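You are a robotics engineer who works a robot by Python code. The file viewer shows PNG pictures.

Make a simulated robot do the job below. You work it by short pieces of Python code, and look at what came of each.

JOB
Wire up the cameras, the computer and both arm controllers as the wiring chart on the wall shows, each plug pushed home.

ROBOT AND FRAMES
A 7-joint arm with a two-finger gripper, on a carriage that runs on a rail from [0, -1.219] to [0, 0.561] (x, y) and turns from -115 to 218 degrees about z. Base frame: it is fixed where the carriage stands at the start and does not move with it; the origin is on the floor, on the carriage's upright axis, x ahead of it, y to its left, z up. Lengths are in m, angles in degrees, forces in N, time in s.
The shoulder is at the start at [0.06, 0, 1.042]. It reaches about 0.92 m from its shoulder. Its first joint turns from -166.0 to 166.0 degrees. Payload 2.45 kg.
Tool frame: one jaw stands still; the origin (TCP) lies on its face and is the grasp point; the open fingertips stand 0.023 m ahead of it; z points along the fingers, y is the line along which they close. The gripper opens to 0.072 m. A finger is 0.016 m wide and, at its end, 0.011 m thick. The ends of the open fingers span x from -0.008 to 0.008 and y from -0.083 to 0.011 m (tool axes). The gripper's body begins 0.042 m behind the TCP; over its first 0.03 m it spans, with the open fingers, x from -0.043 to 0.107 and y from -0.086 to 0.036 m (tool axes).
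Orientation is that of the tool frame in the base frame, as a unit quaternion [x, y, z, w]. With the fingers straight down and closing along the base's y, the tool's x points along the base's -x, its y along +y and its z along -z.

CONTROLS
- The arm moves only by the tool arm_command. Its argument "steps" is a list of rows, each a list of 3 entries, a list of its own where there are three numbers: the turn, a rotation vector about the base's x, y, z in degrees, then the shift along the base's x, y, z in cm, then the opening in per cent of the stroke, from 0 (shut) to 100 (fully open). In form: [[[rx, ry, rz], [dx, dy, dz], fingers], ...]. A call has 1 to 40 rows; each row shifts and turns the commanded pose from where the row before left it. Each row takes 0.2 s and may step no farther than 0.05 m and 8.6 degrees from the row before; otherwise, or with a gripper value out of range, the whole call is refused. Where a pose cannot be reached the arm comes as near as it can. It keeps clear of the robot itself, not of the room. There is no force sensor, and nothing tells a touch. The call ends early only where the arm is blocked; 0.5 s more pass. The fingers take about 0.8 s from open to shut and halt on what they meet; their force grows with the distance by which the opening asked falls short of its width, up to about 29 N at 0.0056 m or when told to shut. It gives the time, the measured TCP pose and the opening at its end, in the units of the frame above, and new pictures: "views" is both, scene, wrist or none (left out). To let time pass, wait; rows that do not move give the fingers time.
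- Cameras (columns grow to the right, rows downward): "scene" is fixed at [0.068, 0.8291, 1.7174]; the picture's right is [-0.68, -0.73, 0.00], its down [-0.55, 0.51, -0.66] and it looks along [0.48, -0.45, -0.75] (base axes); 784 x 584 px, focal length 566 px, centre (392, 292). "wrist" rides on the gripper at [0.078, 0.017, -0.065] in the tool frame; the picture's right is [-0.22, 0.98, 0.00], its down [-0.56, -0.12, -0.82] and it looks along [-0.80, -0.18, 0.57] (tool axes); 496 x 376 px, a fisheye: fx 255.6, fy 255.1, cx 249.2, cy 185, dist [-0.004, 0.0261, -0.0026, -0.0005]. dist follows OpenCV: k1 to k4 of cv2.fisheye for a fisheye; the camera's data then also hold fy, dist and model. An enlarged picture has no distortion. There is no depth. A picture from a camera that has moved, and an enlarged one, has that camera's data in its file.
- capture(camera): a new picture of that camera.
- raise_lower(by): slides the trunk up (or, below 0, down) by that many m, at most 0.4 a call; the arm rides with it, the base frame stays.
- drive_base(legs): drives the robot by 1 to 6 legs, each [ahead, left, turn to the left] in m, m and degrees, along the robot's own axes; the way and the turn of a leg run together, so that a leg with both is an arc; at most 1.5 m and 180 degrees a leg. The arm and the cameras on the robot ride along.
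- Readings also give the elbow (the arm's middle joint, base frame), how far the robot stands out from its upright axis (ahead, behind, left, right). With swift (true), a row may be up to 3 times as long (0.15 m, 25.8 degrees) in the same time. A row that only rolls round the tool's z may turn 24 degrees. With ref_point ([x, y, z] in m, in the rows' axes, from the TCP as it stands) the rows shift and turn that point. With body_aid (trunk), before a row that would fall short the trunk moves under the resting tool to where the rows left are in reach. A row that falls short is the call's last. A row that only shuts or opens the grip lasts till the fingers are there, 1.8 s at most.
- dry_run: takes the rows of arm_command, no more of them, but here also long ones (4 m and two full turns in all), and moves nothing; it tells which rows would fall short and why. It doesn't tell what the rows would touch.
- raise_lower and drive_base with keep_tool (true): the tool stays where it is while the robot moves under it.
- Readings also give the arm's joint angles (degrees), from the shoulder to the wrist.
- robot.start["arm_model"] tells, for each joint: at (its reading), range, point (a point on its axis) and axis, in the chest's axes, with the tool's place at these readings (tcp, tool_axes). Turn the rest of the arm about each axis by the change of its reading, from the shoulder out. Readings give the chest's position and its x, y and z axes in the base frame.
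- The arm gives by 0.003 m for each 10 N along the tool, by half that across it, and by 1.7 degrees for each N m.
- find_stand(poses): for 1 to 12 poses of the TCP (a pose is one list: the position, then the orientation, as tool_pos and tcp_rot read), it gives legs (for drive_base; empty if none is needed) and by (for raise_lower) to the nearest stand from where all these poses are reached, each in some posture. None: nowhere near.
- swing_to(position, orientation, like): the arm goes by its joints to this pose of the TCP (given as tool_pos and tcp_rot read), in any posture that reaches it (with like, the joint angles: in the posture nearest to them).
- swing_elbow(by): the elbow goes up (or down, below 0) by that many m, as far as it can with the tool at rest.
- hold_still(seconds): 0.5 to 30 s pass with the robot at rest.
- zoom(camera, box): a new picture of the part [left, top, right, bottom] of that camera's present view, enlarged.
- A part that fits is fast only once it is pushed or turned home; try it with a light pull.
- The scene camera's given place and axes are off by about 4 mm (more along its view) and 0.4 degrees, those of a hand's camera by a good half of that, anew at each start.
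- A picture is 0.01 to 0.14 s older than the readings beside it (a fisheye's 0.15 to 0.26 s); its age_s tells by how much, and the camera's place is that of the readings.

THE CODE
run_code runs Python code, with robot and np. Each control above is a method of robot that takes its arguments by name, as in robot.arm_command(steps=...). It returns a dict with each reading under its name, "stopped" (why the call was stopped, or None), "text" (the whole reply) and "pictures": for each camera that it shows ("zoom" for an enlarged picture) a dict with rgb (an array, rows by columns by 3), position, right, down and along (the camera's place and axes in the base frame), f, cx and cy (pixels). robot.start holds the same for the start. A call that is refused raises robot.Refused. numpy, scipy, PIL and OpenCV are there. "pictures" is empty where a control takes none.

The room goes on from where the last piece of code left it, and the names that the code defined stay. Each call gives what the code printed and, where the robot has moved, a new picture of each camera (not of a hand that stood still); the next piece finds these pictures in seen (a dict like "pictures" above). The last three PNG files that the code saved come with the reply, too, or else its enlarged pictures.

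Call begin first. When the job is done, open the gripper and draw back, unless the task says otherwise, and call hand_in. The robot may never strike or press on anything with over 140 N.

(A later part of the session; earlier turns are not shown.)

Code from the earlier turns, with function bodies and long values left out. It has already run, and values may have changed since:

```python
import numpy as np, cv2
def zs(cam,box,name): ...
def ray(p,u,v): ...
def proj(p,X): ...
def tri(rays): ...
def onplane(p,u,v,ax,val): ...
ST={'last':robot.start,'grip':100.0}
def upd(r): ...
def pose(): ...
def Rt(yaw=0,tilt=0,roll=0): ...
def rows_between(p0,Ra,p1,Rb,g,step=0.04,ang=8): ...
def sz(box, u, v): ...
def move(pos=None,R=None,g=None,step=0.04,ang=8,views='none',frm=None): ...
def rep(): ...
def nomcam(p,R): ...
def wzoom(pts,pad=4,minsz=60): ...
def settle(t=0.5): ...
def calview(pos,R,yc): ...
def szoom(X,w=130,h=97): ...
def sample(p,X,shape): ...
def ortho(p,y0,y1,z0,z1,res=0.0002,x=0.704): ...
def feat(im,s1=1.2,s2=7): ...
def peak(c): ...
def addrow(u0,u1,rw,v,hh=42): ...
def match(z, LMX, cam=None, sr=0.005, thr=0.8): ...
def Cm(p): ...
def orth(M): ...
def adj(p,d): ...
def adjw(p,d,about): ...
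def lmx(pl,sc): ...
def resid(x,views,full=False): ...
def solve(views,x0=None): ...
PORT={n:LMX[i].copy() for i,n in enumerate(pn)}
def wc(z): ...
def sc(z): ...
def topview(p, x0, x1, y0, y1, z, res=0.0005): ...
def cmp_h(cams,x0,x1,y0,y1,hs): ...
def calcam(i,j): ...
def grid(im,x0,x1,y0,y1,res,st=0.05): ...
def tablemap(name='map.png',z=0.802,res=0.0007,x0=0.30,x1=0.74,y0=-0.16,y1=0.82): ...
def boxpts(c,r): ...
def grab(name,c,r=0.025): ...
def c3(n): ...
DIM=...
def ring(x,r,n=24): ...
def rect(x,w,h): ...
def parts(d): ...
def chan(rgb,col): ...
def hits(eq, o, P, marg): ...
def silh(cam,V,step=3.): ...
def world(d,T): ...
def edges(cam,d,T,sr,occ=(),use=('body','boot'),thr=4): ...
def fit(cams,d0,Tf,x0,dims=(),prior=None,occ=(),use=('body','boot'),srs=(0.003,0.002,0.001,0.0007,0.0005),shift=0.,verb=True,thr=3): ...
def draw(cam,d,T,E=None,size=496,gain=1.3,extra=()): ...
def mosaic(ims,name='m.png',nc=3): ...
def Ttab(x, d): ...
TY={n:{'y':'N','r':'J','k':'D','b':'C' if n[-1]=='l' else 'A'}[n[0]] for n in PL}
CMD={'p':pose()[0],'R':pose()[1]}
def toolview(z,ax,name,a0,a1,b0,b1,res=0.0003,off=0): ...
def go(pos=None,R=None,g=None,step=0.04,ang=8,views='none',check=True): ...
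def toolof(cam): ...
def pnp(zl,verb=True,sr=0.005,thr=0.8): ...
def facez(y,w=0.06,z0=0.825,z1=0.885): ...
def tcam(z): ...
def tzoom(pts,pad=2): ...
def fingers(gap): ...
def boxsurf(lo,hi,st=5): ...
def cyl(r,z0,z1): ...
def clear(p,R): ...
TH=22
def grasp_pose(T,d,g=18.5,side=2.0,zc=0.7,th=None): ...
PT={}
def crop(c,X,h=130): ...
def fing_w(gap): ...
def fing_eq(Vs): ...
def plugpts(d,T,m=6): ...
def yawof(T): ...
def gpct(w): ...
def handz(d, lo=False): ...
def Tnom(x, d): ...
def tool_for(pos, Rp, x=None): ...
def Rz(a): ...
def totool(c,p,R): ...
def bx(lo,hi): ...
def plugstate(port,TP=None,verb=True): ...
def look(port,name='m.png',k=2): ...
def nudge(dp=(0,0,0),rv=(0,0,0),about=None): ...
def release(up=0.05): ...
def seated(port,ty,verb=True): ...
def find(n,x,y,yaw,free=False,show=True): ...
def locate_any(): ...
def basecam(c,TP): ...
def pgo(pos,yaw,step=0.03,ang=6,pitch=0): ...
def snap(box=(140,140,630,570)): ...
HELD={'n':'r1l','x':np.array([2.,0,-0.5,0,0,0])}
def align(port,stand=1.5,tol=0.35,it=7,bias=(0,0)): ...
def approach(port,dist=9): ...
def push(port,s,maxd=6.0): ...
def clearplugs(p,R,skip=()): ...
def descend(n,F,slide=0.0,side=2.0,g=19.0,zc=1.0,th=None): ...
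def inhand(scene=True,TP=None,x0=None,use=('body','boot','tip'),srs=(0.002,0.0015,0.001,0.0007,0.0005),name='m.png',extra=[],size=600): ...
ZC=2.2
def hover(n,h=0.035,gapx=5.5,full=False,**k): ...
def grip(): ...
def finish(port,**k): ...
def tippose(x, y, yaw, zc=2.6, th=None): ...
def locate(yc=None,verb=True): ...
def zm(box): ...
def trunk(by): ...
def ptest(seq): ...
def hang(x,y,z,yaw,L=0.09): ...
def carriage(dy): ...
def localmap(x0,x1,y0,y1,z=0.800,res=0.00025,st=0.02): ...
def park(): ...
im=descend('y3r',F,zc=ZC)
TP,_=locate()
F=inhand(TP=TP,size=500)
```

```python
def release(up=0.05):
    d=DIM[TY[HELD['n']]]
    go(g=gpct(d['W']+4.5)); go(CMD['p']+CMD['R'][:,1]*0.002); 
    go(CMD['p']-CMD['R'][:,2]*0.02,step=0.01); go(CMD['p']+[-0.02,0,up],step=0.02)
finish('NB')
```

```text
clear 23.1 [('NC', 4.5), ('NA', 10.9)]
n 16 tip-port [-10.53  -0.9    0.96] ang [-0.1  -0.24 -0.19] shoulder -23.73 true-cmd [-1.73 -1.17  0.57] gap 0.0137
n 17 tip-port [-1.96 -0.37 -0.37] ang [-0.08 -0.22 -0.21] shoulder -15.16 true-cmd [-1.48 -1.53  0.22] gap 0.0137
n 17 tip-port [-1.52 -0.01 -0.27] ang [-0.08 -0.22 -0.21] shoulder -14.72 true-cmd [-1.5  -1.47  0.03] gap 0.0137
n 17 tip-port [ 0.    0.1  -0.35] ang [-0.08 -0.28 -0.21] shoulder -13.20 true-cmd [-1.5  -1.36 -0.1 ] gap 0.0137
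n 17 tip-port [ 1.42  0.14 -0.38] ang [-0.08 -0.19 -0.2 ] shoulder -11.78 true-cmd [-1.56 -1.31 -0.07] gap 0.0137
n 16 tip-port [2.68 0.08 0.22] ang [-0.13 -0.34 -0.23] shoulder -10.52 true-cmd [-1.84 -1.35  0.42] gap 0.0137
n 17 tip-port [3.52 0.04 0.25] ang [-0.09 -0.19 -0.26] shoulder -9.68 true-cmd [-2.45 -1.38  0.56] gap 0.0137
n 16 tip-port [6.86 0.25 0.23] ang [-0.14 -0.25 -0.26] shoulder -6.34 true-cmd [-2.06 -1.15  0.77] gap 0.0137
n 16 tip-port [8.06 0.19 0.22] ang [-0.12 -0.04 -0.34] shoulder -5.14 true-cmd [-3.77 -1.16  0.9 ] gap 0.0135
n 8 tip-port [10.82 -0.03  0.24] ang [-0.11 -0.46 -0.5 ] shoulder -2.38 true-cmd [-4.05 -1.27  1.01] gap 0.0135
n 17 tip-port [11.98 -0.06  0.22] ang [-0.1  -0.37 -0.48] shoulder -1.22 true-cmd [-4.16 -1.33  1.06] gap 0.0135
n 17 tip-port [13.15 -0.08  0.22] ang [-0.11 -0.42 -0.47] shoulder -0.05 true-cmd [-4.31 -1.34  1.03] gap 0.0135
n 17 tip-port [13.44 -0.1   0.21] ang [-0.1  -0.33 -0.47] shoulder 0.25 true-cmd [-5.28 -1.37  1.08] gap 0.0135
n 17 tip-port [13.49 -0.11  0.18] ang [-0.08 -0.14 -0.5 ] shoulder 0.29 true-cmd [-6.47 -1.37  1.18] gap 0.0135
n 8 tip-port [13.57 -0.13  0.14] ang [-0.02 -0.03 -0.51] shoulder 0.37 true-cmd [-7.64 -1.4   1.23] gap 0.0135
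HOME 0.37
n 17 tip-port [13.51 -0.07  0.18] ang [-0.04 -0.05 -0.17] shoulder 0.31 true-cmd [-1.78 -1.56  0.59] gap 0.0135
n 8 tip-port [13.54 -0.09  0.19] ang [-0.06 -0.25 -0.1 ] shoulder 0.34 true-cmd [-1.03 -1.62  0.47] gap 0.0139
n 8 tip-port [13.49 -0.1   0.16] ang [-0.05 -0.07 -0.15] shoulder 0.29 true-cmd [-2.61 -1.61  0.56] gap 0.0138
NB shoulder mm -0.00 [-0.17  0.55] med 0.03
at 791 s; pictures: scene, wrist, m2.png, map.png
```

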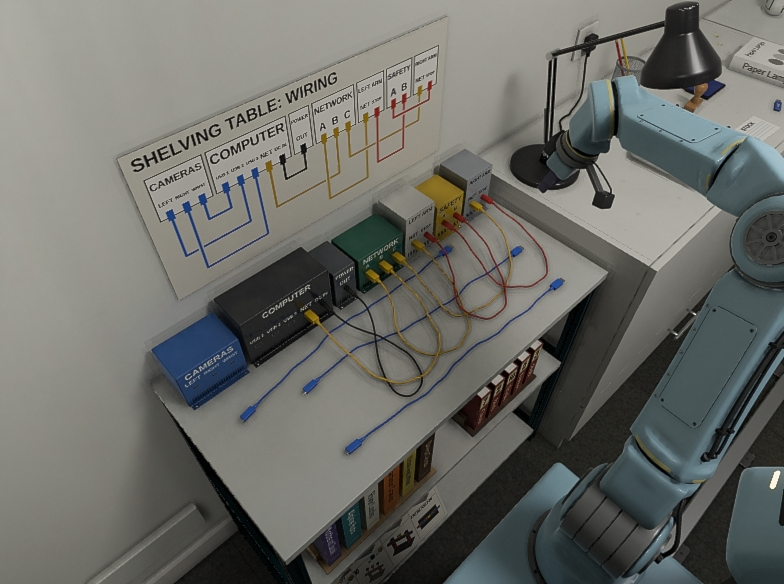

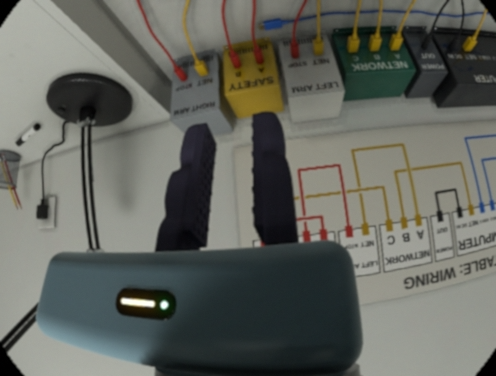

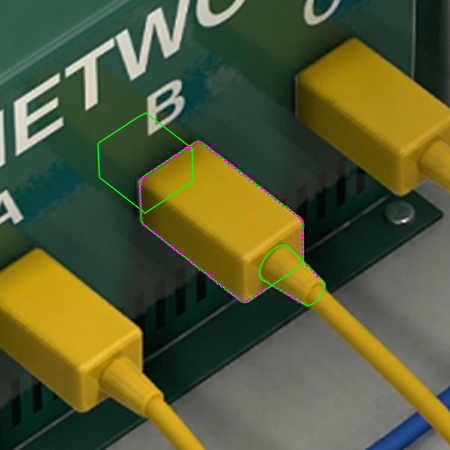

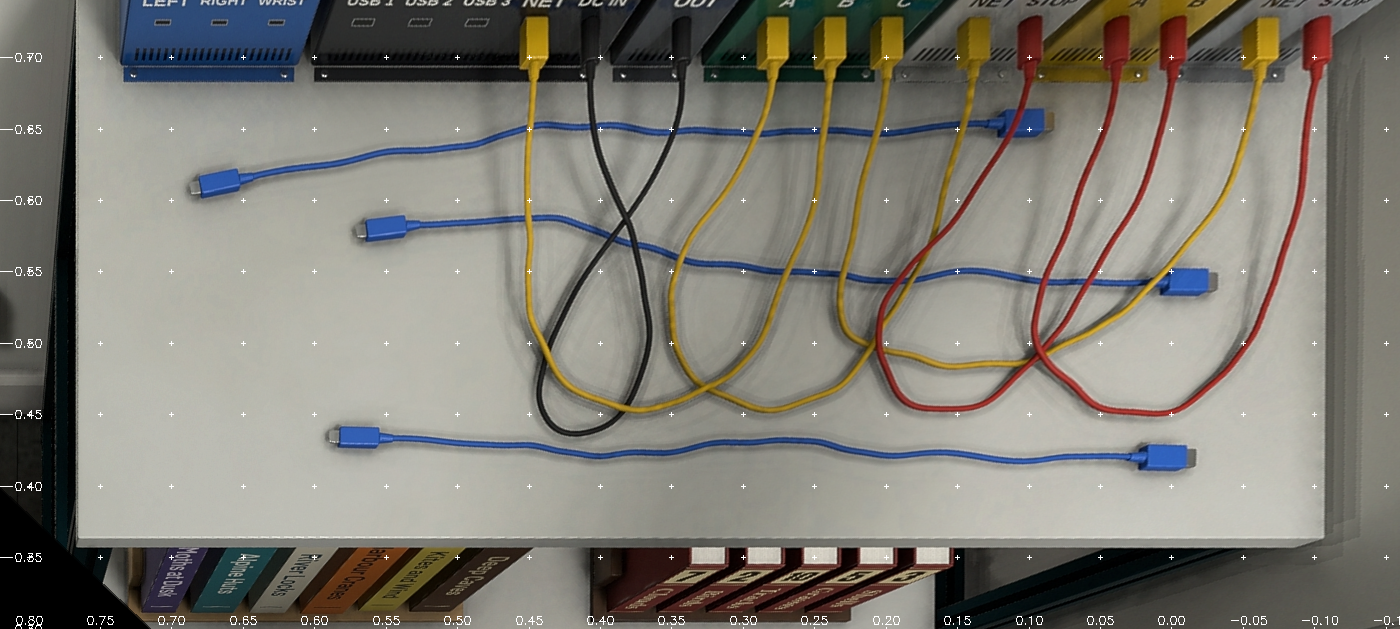

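```python
im=find('b2l',0.579,0.563,94)
go([0.52,0.35,1.02],Rt(40,TH)); go([0.57,0.54,0.92],Rt(90,TH))
F=hover('b2l'); im=descend('b2l',F,zc=ZC-0.2); mosaic([im],'m2.png')
grip()
if abs(ST['last']['finger_gap']-0.012)>0.0008: raise RuntimeError('odd gap')
go(CMD['p']+[-0.002,0.01,0.025],step=0.012)
pgo([0.57,0.68,0.86],90,step=0.012); pgo([0.56,0.79,0.90],90,step=0.012); pgo([0.55,0.80,1.03],90,step=0.012); pgo([0.54,0.80,1.15],90,step=0.012); settle(1)
mosaic([zm([230,250,490,445])],'m3.png')
```

```text
fit n 112 med mm 0.028 x [578.91 564.34  96.87] sd [0.07 0.1  0.22]
clear 29.9 [('CNET', 39.6), ('DC', 76.0)]
pos [0.5712 0.534  0.8605] err mm [-2.4983 -4.304   0.916 ] deg [ 0.1434 -0.0198 -0.3493] gap 0.019 q [34.4, 57.7, 66.5, 100.8, -55.0, 58.6, -71.1]
pnp n 27 med 0.064 corr [-0.33  0.25  0.25] [-0.17 -0.25 -0.03]
true-cmd [-1.3  -3.02 -0.63]
fit n 234 med mm 0.058 x [578.96 564.28  96.73  -0.13   0.27   0.33] sd [0.06 0.08 0.2  0.1  0.34 0.74]
scene est [578.9 564.3 801.5] 96.9
pos [0.5745 0.5376 0.8239] err mm [-0.1422 -1.7746 -0.684 ] deg [-0.0394  0.1132 -0.0964] gap 0.019 q [33.2, 60.9, 64.4, 101.3, -57.7, 55.3, -68.6]
pnp n 4 med 0.031 corr [-0.29  0.85 -0.87] [-0.14  0.05  0.  ]
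true-cmd [-0.15 -2.86  0.19]
gap 0.0119 W 12.7
at 812 s; pictures: scene, wrist, m.png, m2.png, m3.png
```

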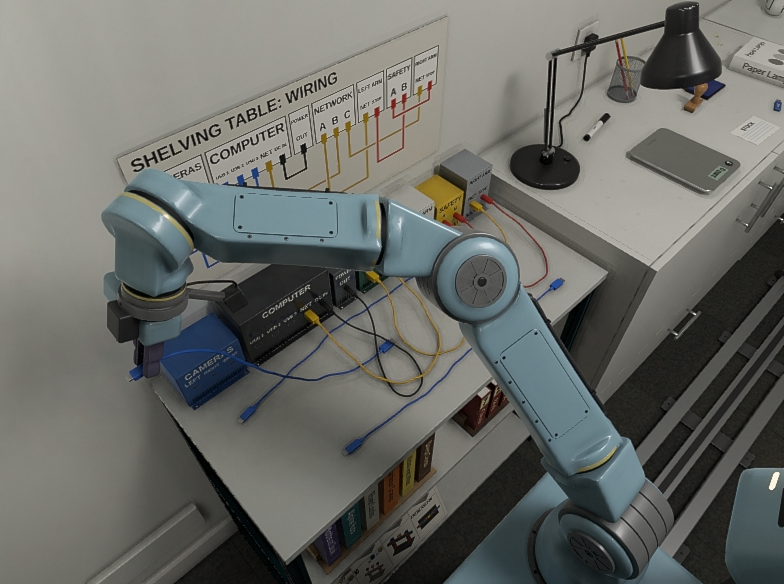

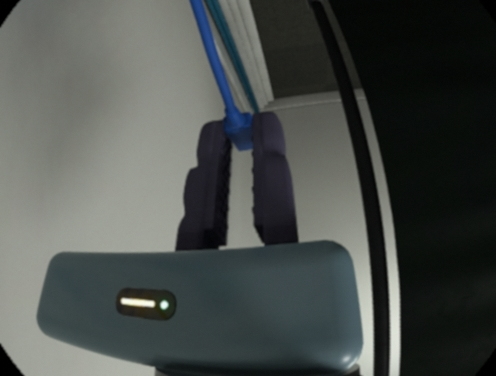

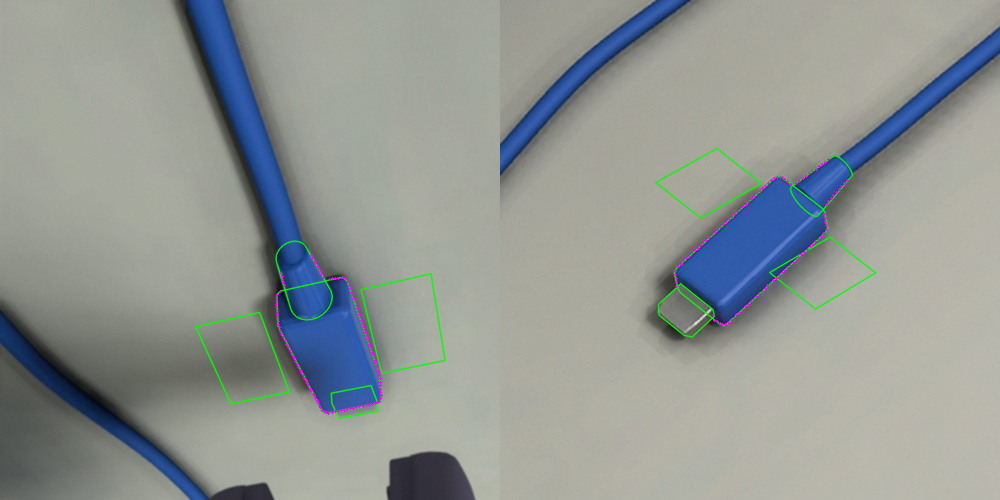

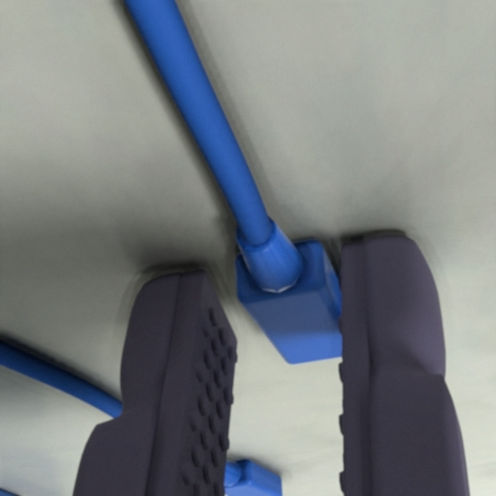

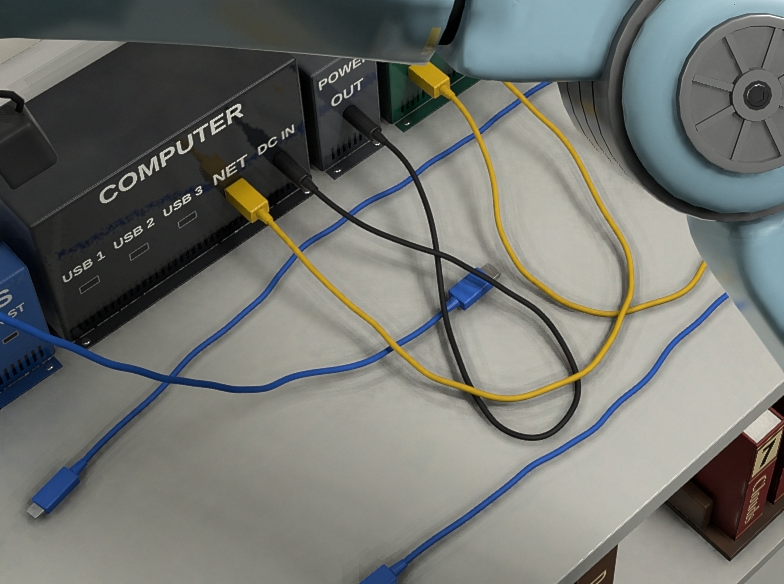

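```python
trunk(0.15); carriage(0.08)
pgo([0.53,0.80,1.23],90,step=0.01); settle(1); i0=zm([260,300,460,450])
pgo([0.49,0.80,1.27],100,step=0.008); settle(1); i1=zm([260,300,460,450]); mosaic([i0,i1])
```

```text
[-0.579, 0.011] [5.8, 46.0, 68.5, 82.5, -51.6, 71.4, -49.9] [-1.7 -1.5 -2.5]
[-0.0013, 0.5017, -0.3] [19.1, 43.1, 72.4, 91.2, -47.8, 69.0, -55.3] [-0.1 -0.5  0.4] [-0.08  0.09 -0.06]
at 823 s; pictures: scene, wrist, m.png
```

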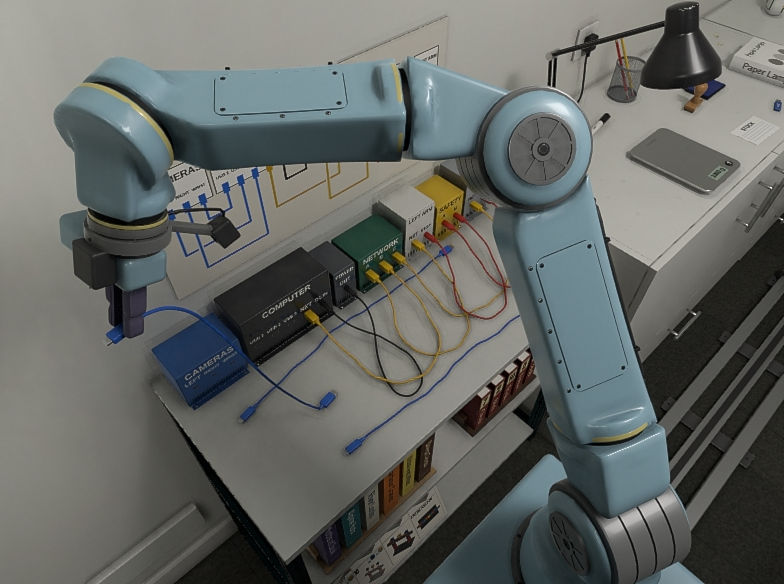

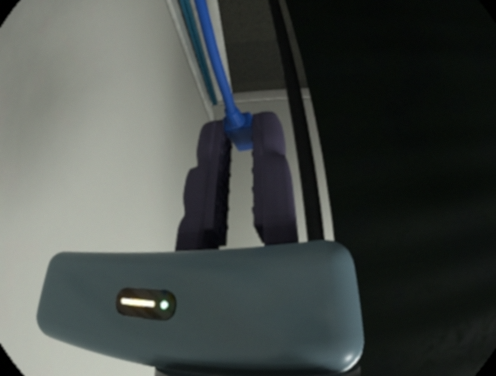

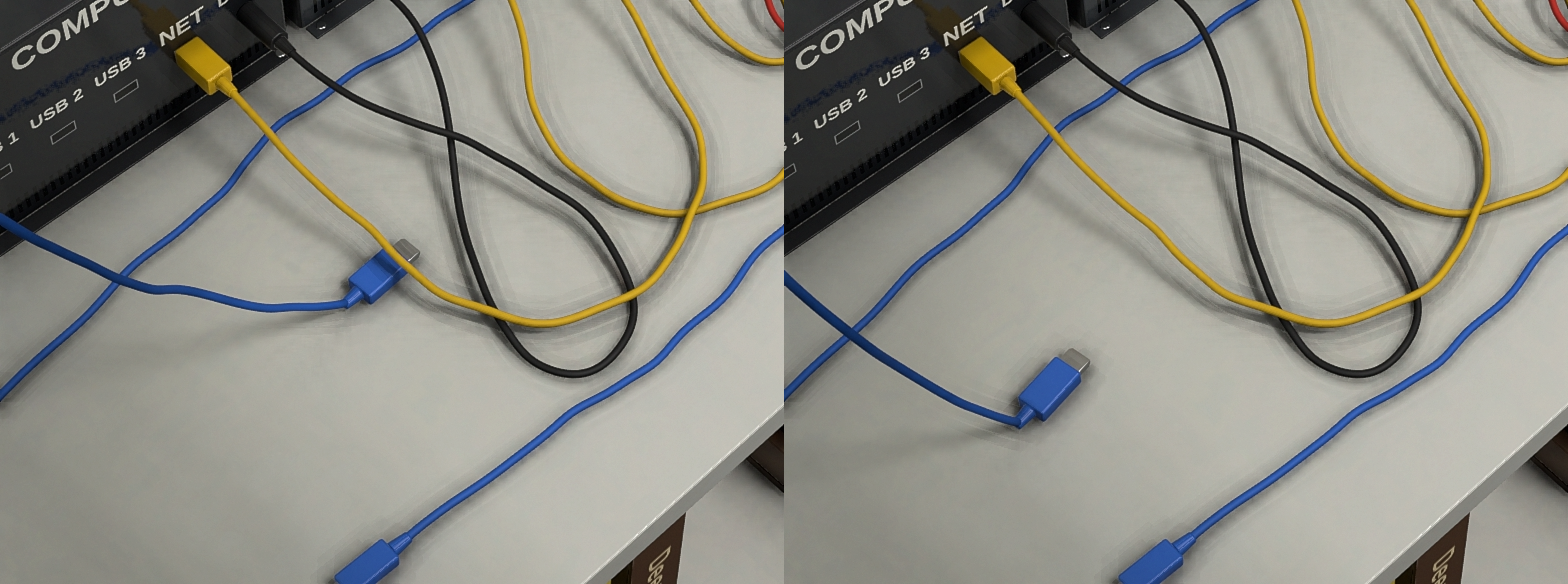

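```python
seq=[([0.39,0.71,1.23],110,0),([0.42,0.75,1.13],70,0),([0.53,0.73,1.03],20,0),([0.62,0.68,0.93],0,0)]
ptest(seq)
ims=[]
for pos,a,_ in seq:
    pgo(pos,a,step=0.012,ang=5); ims.append(cv2.resize(zm([150,290,480,540]),(560,418)))
mosaic(ims,nc=2)
```

```text
11 every row is in reach
at 835 s; pictures: scene, wrist, m.png
```

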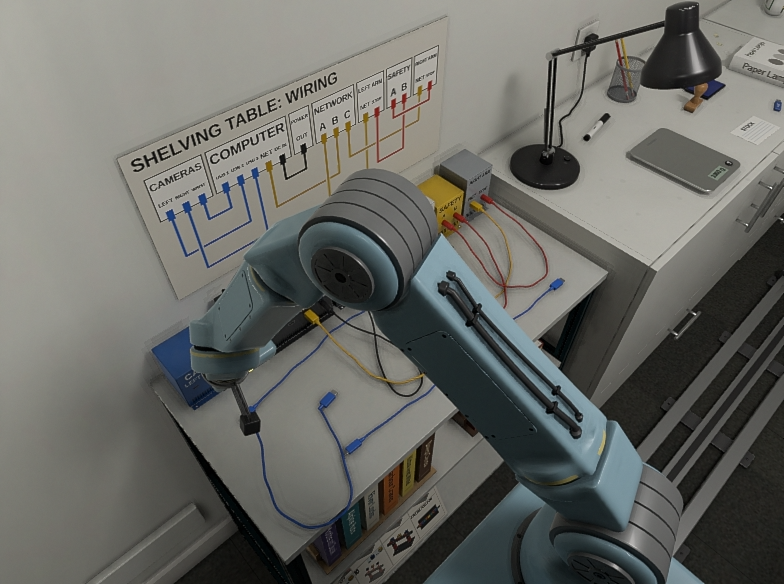

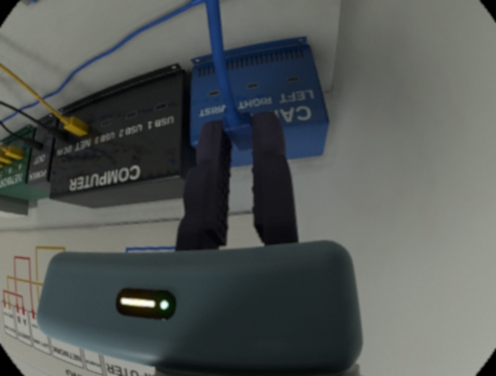

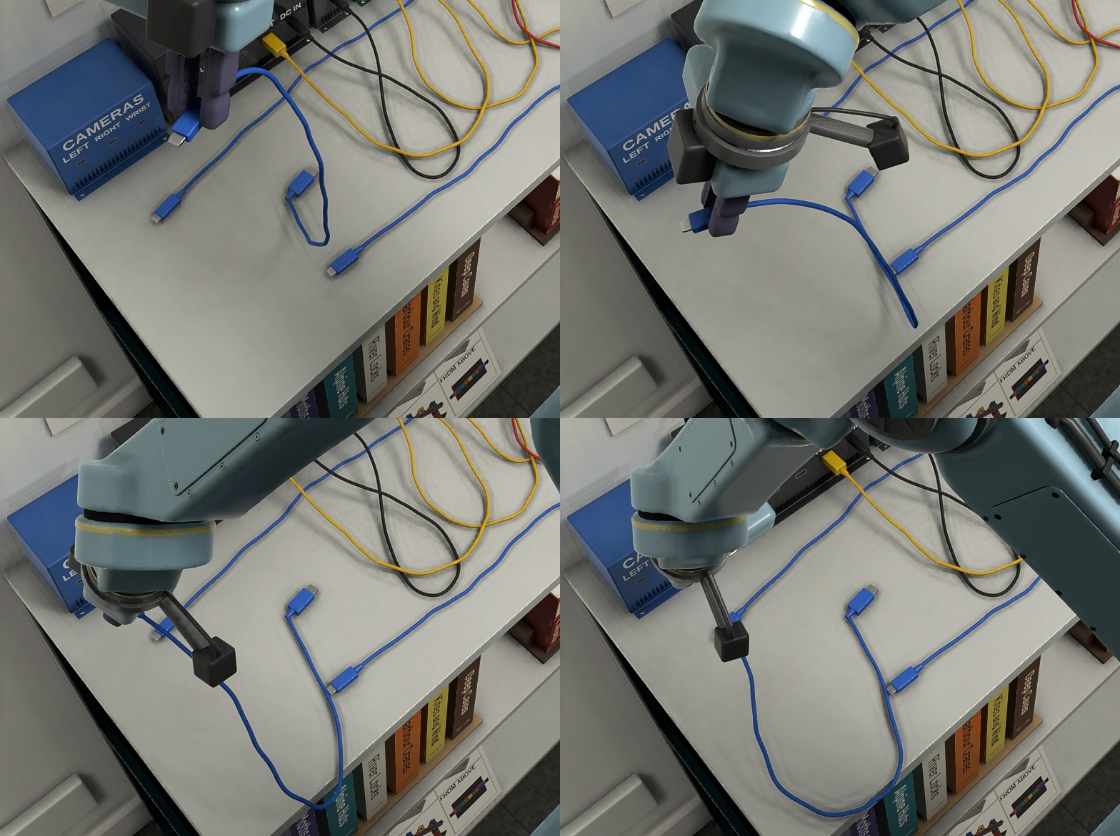

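```python
trunk(-0.15)
pgo([0.645,0.55,0.90],45,step=0.012); settle(); rep()
TP,nn=locate_any(); Fw=inhand(scene=False); F=inhand(TP=TP,size=550); HELD['x']=F['x'].copy()
```

```text
[-0.429, 0.161] [-8.0, 28.6, 19.2, 99.9, -41.9, 42.0, 35.0] [ 1.9 -1.5  1.9]
pos [0.6209 0.5347 0.9223] err mm [-1.0659 -0.9461 -0.784 ] deg [ 0.1881 -0.1287 -0.0664] gap 0.0119 q [33.3, 39.6, 48.2, 100.2, -34.9, 41.0, -34.4]
pnp n 32 med 0.082 corr [-0.41 -0.19 -0.53] [-0.07 -0.14  0.02]
fit n 70 med mm 0.025 x [ 1.8   0.3  -1.01 -0.11 -1.37 -0.03] sd [0.94 0.21 0.36 0.22 0.55 0.48]
fit n 141 med mm 0.078 x [ 1.34  0.63 -0.95  0.18 -0.8  -0.2 ] sd [0.07 0.09 0.1  0.21 0.29 0.47]
at 841 s; pictures: scene, wrist, m.png
```

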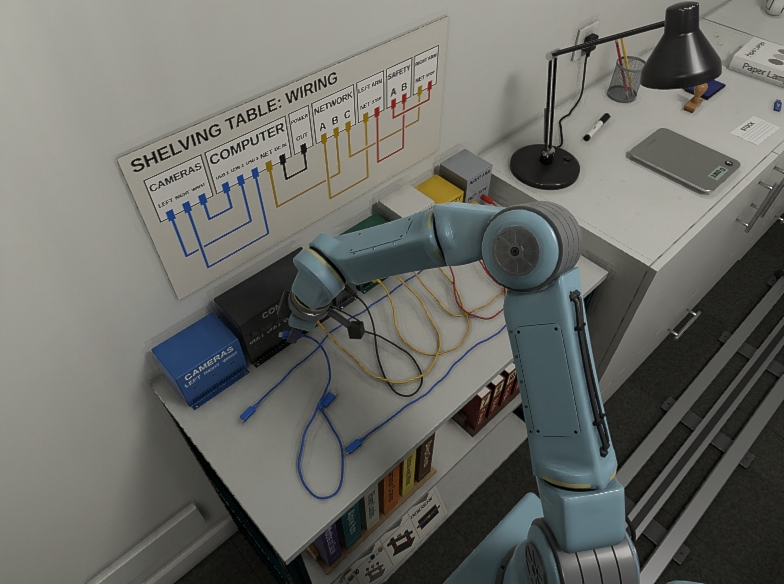

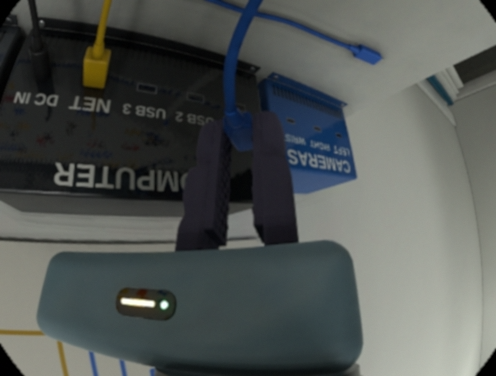

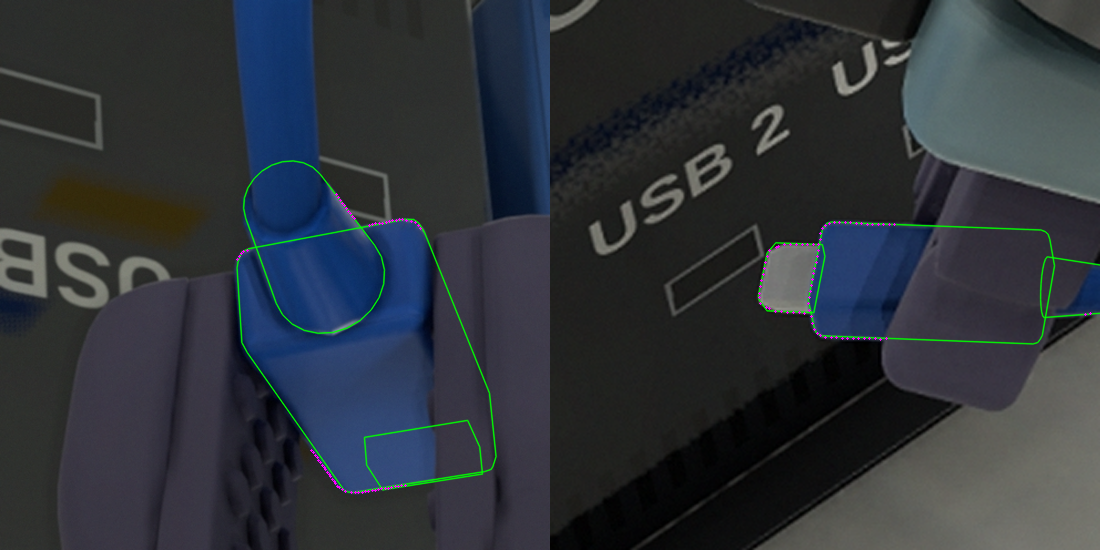

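```python
pgo([0.65,0.63,0.89],5,step=0.015); approach('WRIST'); finish('WRIST',tol=0.3)
```

```text
clear 15.1 [('CNET', 101.9), ('DC', 136.4)]
n 16 tip-port [-10.76  -1.18   0.31] ang [-0.12 -0.11 -0.18] shoulder -17.46 true-cmd [-1.79 -1.02  0.23] gap 0.0119
n 17 tip-port [-2.15 -0.1  -0.01] ang [-0.12 -0.05 -0.2 ] shoulder -8.85 true-cmd [-1.71 -1.11  0.26] gap 0.0119
n 17 tip-port [-0.98 -0.03  0.55] ang [-0.13 -0.04 -0.18] shoulder -7.68 true-cmd [-2.04 -1.04  0.83] gap 0.0119
n 17 tip-port [0.37 0.04 0.52] ang [-0.16 -0.05 -0.25] shoulder -6.33 true-cmd [-2.19 -0.92  0.79] gap 0.0119
n 17 tip-port [1.15 0.03 0.57] ang [-0.15  0.   -0.24] shoulder -5.55 true-cmd [-2.89 -0.95  0.86] gap 0.0119
n 17 tip-port [1.63 0.05 0.56] ang [-0.18  0.17 -0.32] shoulder -5.07 true-cmd [-3.83 -0.86  0.95] gap 0.0119
n 17 tip-port [2.82 0.2  0.56] ang [-0.2   0.28 -0.36] shoulder -3.88 true-cmd [-4.1  -0.69  1.01] gap 0.0119
n 17 tip-port [3.3  0.24 0.54] ang [-0.18  0.36 -0.41] shoulder -3.40 true-cmd [-5.07 -0.62  1.04] gap 0.0119
n 17 tip-port [5.58 0.27 0.55] ang [-0.25 -0.17 -0.22] shoulder -1.12 true-cmd [-4.09 -0.68  1.61] gap 0.0119
n 17 tip-port [6.67 0.3  0.54] ang [-0.29 -0.22 -0.27] shoulder -0.03 true-cmd [-4.32 -0.6   1.57] gap 0.0119
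n 17 tip-port [6.71 0.3  0.53] ang [-0.31 -0.12 -0.29] shoulder 0.01 true-cmd [-5.53 -0.58  1.62] gap 0.0119
n 17 tip-port [6.78 0.32 0.52] ang [-0.33  0.04 -0.37] shoulder 0.08 true-cmd [-6.69 -0.5   1.7 ] gap 0.0119
HOME 0.08
n 17 tip-port [6.75 0.31 0.54] ang [ 0.07 -0.22 -0.23] shoulder 0.05 true-cmd [-2.1  -0.76  0.72] gap 0.0114
n 17 tip-port [6.76 0.3  0.56] ang [ 0.03 -0.41 -0.26] shoulder 0.06 true-cmd [-1.36 -0.73  0.63] gap 0.0123
n 17 tip-port [6.77 0.28 0.54] ang [ 0.03 -0.14 -0.29] shoulder 0.07 true-cmd [-2.84 -0.73  0.77] gap 0.0118
WRIST shoulder mm 0.01 [-0.5   0.86] med 0.10
at 867 s; pictures: scene, wrist, m2.png, map.png
```

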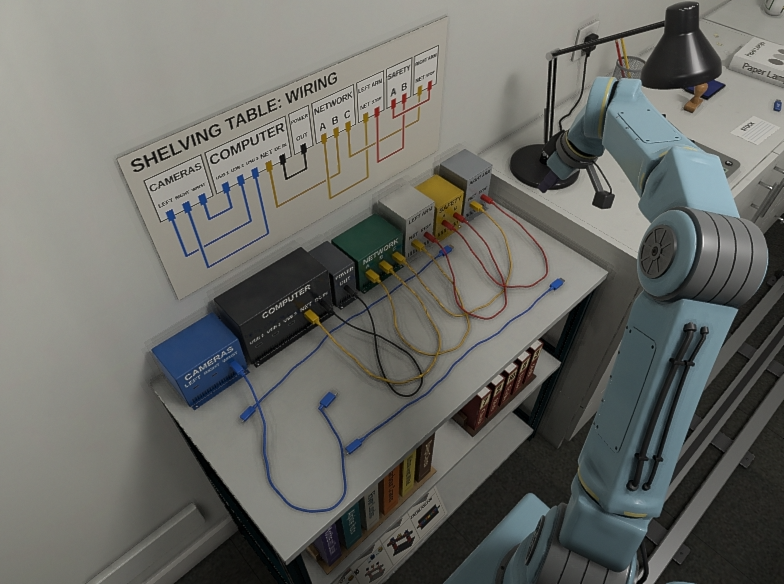

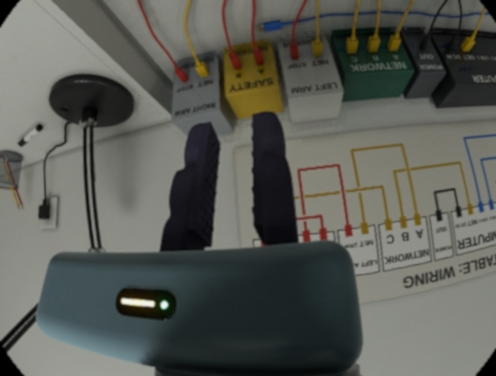

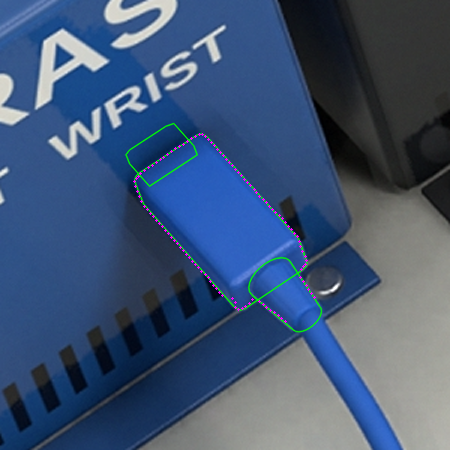

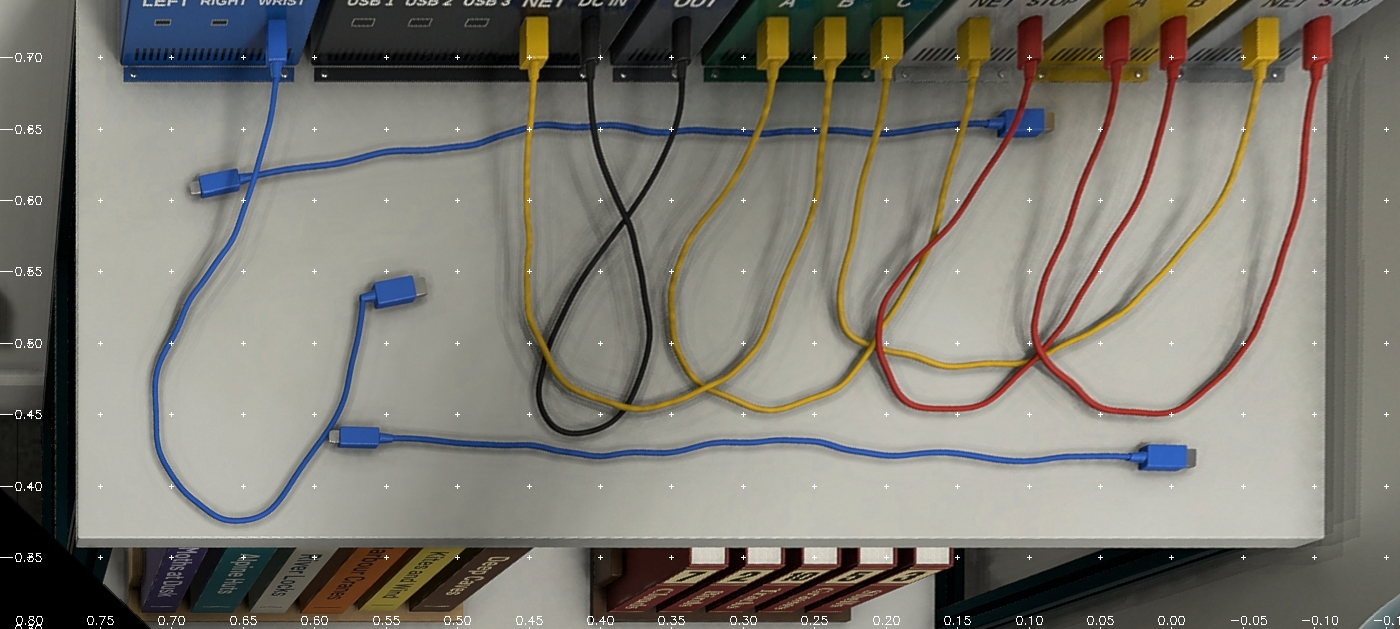

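```python
def park():
    p=CMD['p']; 
    if p[2]<0.93: go([min(p[0],0.62),p[1],0.94])
    go([0.46,0.18,1.12],Rt(0,TH))
im=find('b2r',0.538,0.532,-80)
go([0.50,0.45,1.0],Rt(-35,TH)); go([0.54,0.55,0.92],Rt(-78,TH))
F=hover('b2r',full=True)
```

```text
fit n 128 med mm 0.034 x [538.3  530.98 -79.31] sd [0.07 0.06 0.21]
clear 110.7 [('WRIST', 91.0), ('CNET', 123.4)]
pos [0.5414 0.5581 0.86  ] err mm [-1.8579  0.0075 -0.084 ] deg [-0.0281 -0.0122 -0.1053] gap 0.0219 q [-3.4, 34.7, 15.9, 108.7, -58.1, 57.2, 112.7]
pnp n 20 med 0.059 corr [ 0.69 -0.23  0.41] [ 0.07 -0.22 -0.19]
true-cmd [-0.55 -0.22 -0.71]
fit n 253 med mm 0.081 x [538.99 530.41 -79.35  -1.05  -0.36   7.47] sd [0.06 0.08 0.16 0.12 0.35 1.06]
scene est [538.3 531.  801.9] -79.3
at 873 s; pictures: scene, wrist, m.png
```

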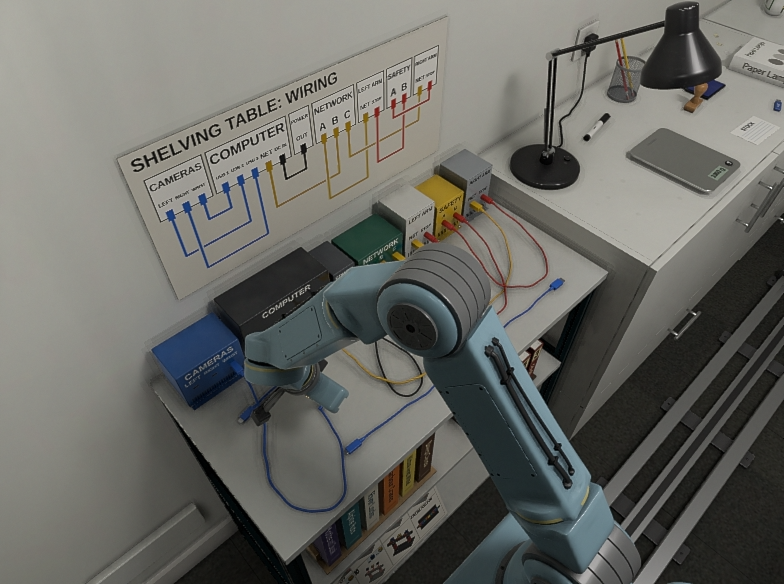

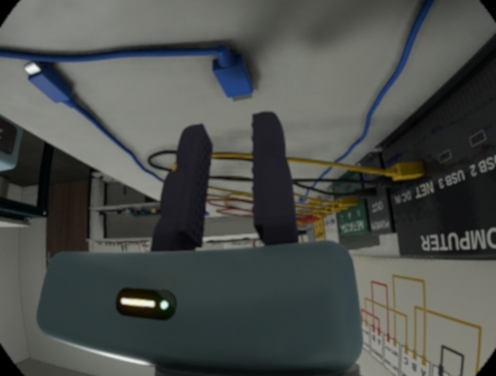

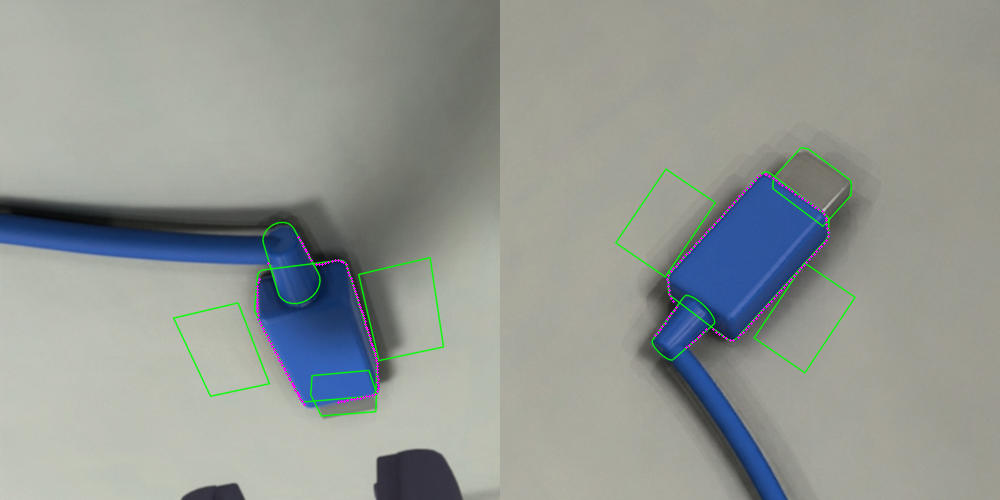

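```python
F['T']=PT['b2r']
im=descend('b2r',F,zc=ZC-0.2); mosaic([im],'m2.png')
grip()
if abs(ST['last']['finger_gap']-0.015)>0.0008: raise RuntimeError('odd gap')
go(CMD['p']+[0,0,0.03],step=0.015)
pgo([0.55,0.50,0.93],-55,step=0.02); pgo([0.56,0.42,1.02],-30,step=0.02); pgo([0.60,0.44,0.97],0,step=0.02); pgo([0.64,0.52,0.90],40,step=0.015); settle()
TP,nn=locate_any(); Fw=inhand(scene=False); F=inhand(TP=TP,size=550); HELD['x']=F['x'].copy()
```

```text
pos [0.5425 0.5583 0.8248] err mm [-1.0533 -0.5351  0.216 ] deg [-0.0281 -0.0122 -0.1053] gap 0.0216 q [-4.8, 38.2, 14.1, 109.7, -59.7, 52.9, 117.7]
pnp n 14 med 0.044 corr [ 0.65 -0.58 -0.64] [ 0.09 -0.12 -0.13]
true-cmd [-0.47 -0.6   0.99]
gap 0.0149 W 15.8
pnp n 26 med 0.076 corr [-1.07 -0.14 -0.47] [ 0.04 -0.06  0.16]
fit n 92 med mm 0.024 x [ 1.63  0.38 -1.56  0.12 -1.7  -0.04] sd [0.77 0.2  0.29 0.22 0.47 0.41]
fit n 187 med mm 0.079 x [ 0.79  0.62 -1.71  0.06 -0.19 -0.22] sd [0.07 0.08 0.07 0.19 0.18 0.41]
at 885 s; pictures: scene, wrist, m2.png, m.png
```

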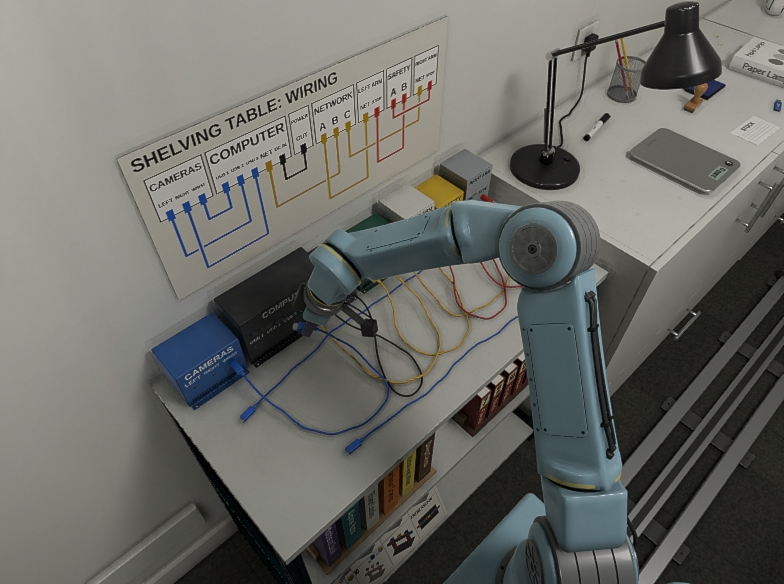

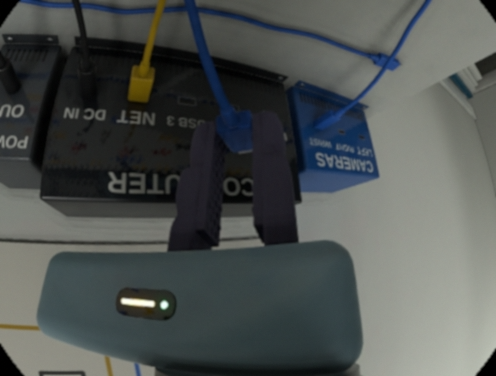

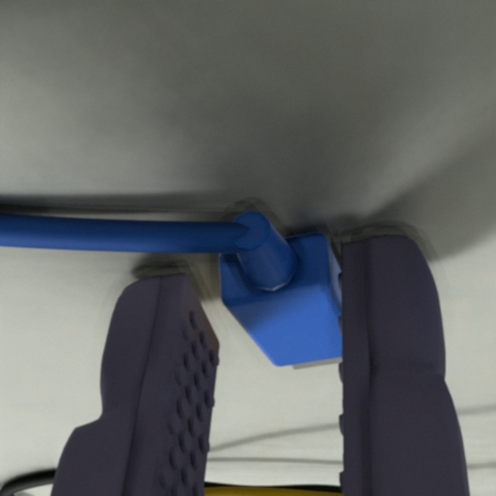

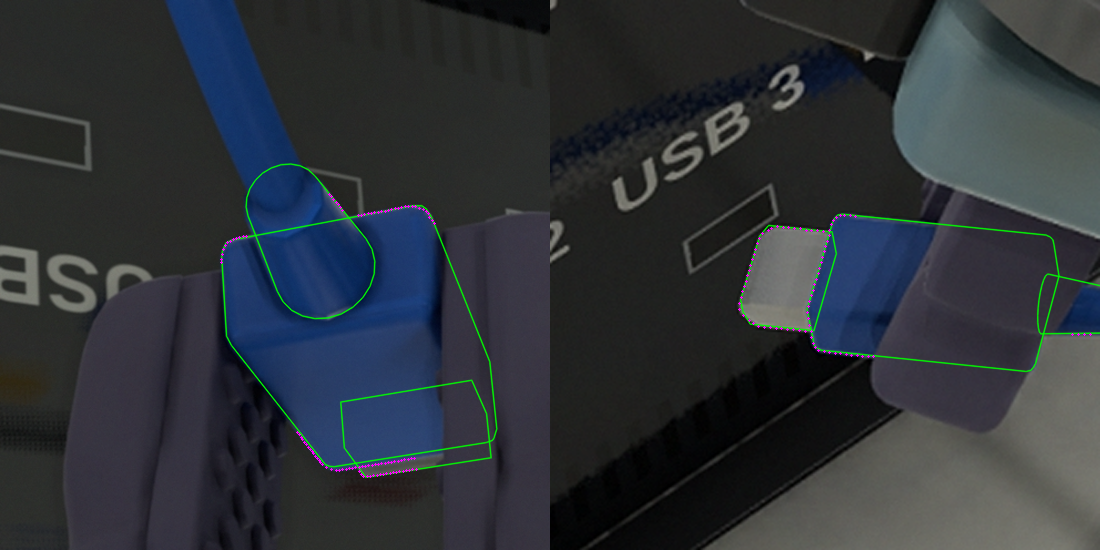

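```python
pgo([0.65,0.57,0.89],5,step=0.015); approach('USB1'); finish('USB1',tol=0.3)
```

```text
clear 6.3 [('WRIST', 31.4), ('CNET', 63.4)]
n 11 tip-port [-10.3   -0.34   0.54] ang [-0.09  0.08 -0.42] shoulder -19.30 true-cmd [-1.21 -0.04  0.58] gap 0.0149
n 12 tip-port [-1.42 -0.34  0.23] ang [-0.09  0.07 -0.34] shoulder -10.42 true-cmd [-0.45 -0.43  0.81] gap 0.0149
n 12 tip-port [-1.44 -0.33  0.34] ang [-0.09  0.06 -0.34] shoulder -10.44 true-cmd [-0.39 -0.69  1.09] gap 0.0149
n 12 tip-port [-1.44 -0.28 -0.75] ang [-0.09  0.07 -0.36] shoulder -10.44 true-cmd [-0.33 -0.9   0.28] gap 0.0149
n 13 tip-port [-2.2   0.36  0.21] ang [-0.07  0.03 -0.34] shoulder -11.20 true-cmd [-1.05 -0.5   0.62] gap 0.0149
n 13 tip-port [-1.45 -0.33  0.12] ang [-0.07  0.06 -0.34] shoulder -10.45 true-cmd [-0.98 -0.9   0.72] gap 0.0149
n 12 tip-port [-0.7   0.49  0.05] ang [-0.09  0.   -0.38] shoulder -9.70 true-cmd [-0.2  -0.31  0.7 ] gap 0.0149
n 13 tip-port [-0.75 -0.4   0.04] ang [-0.08 -0.01 -0.34] shoulder -9.75 true-cmd [-0.96 -0.84  0.73] gap 0.0149
n 12 tip-port [ 0.43 -0.32  0.07] ang [-0.08  0.1  -0.36] shoulder -8.57 true-cmd [-1.24 -0.74  0.82] gap 0.0149
n 13 tip-port [ 1.25 -0.27  0.09] ang [-0.06  0.15 -0.36] shoulder -7.75 true-cmd [-1.89 -0.7   0.88] gap 0.0149
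n 12 tip-port [ 2.13 -0.23  0.09] ang [-0.07  0.23 -0.45] shoulder -6.87 true-cmd [-2.47 -0.6   0.92] gap 0.0149
n 13 tip-port [ 3.09 -0.01  0.1 ] ang [-0.04  0.36 -0.48] shoulder -5.91 true-cmd [-2.95 -0.38  1.02] gap 0.0149
n 12 tip-port [ 4.69 -0.01  0.08] ang [-0.01  0.03 -0.62] shoulder -4.31 true-cmd [-4.25 -0.3   1.61] gap 0.0149
n 13 tip-port [6.65 0.02 0.1 ] ang [-0.04 -0.32 -0.43] shoulder -2.35 true-cmd [-3.75 -0.38  1.41] gap 0.0149
n 13 tip-port [7.72 0.01 0.11] ang [-0.01 -0.36 -0.34] shoulder -1.28 true-cmd [-4.01 -0.45  1.4 ] gap 0.0149
n 12 tip-port [ 8.88 -0.03  0.12] ang [-0.02 -0.38 -0.35] shoulder -0.12 true-cmd [-4.16 -0.49  1.39] gap 0.0149
n 12 tip-port [ 8.95 -0.02  0.09] ang [-0.09 -0.13 -0.49] shoulder -0.05 true-cmd [-5.27 -0.36  1.5 ] gap 0.0149
n 12 tip-port [ 9.01 -0.02  0.06] ang [-0.1   0.05 -0.54] shoulder 0.01 true-cmd [-6.44 -0.32  1.58] gap 0.0149
HOME 0.01
n 13 tip-port [ 8.97 -0.01  0.13] ang [-0.01 -0.14 -0.32] shoulder -0.03 true-cmd [-0.57 -0.49  0.74] gap 0.0149
n 12 tip-port [ 8.94 -0.03  0.13] ang [-0.01 -0.3  -0.23] shoulder -0.06 true-cmd [ 0.13 -0.56  0.65] gap 0.0149
n 12 tip-port [ 8.93 -0.01  0.1 ] ang [-0.04 -0.07 -0.34] shoulder -0.07 true-cmd [-1.37 -0.46  0.76] gap 0.0149
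USB1 shoulder mm 0.19 [ 0.12 -0.22] med 0.07
at 916 s; pictures: scene, wrist, m2.png, map.png
```

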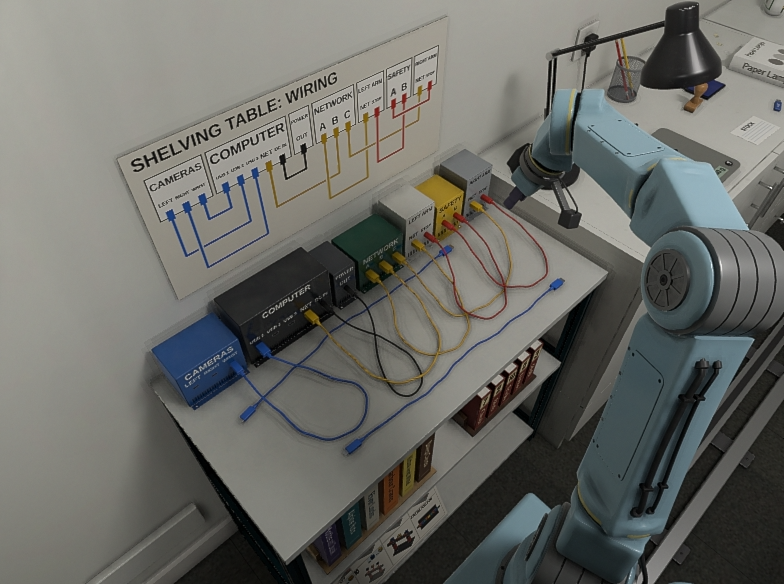

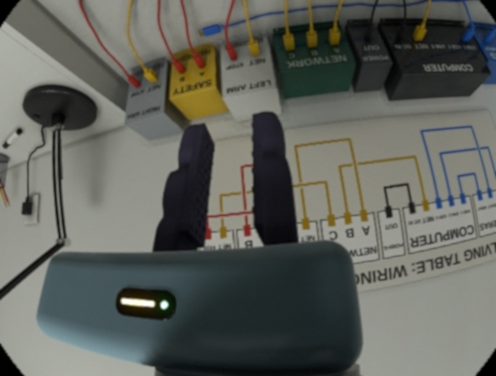

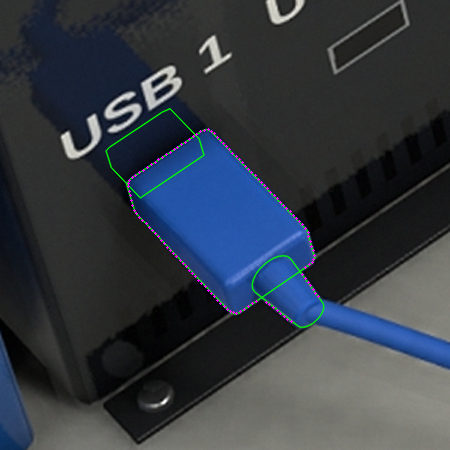

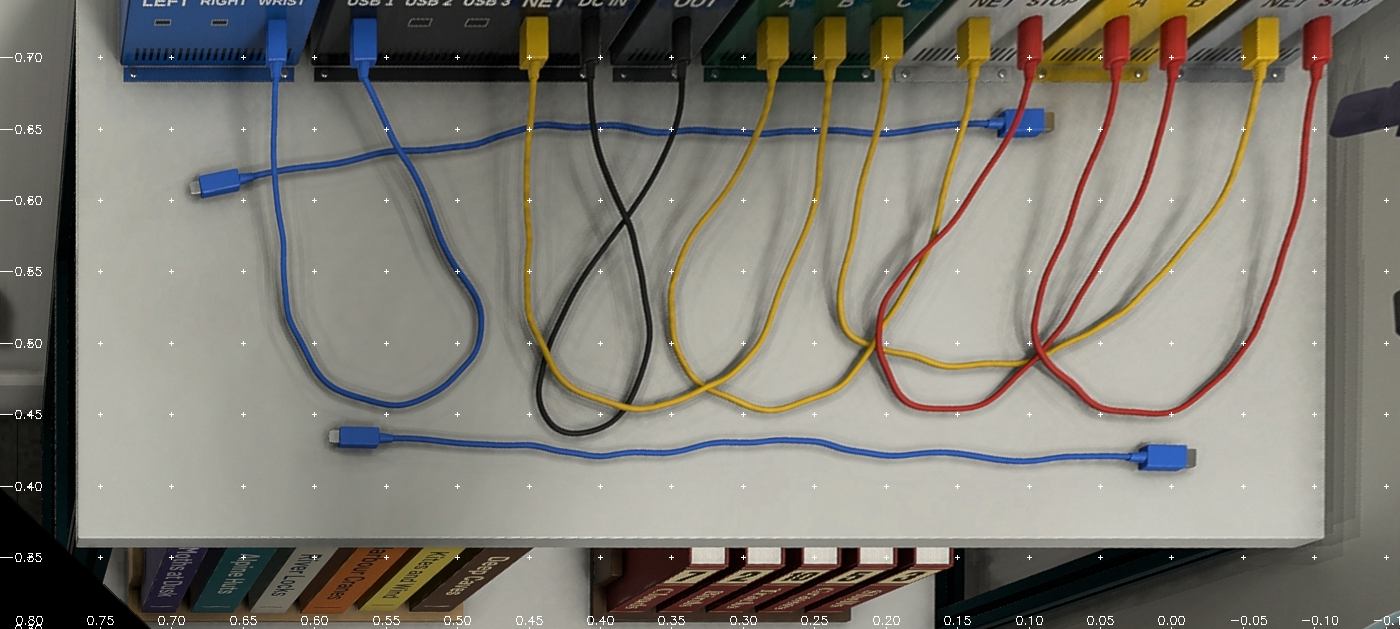

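```python
R=Rt(90,22); rs=[ray(nomcam(np.array(p_),R),*uv) for p_,uv in (([0.5077,0.734,1.021],(318,45)),([0.5077,0.734,1.121],(305,15)),([0.3777,0.764,1.021],(248,40)))]
print('dark corner',tri(rs))
im=find('b1l',0.609,0.683,100)
for yw in (yawof(PT['b1l']),95,90):
    T=(PT['b1l'][0],Rz(yw)); p,R=grasp_pose(T,DIM['C'],zc=ZC); print(round(yw),clear(p,R),clearplugs(p,R))
mosaic([im])
```

```text
dark corner (array([0.4047, 1.0258, 0.6903]), [4.16, 5.16, 7.02])
fit n 122 med mm 0.039 x [609.4  680.5  101.43] sd [0.07 0.09 0.21]
101 -5.6 [('WRIST', 8.7), ('USB1', 41.5)]
95 1.8 [('WRIST', 9.9), ('USB1', 37.0)]
90 8.0 [('WRIST', 12.7), ('USB1', 32.6)]
at 916 s; pictures: m.png
```

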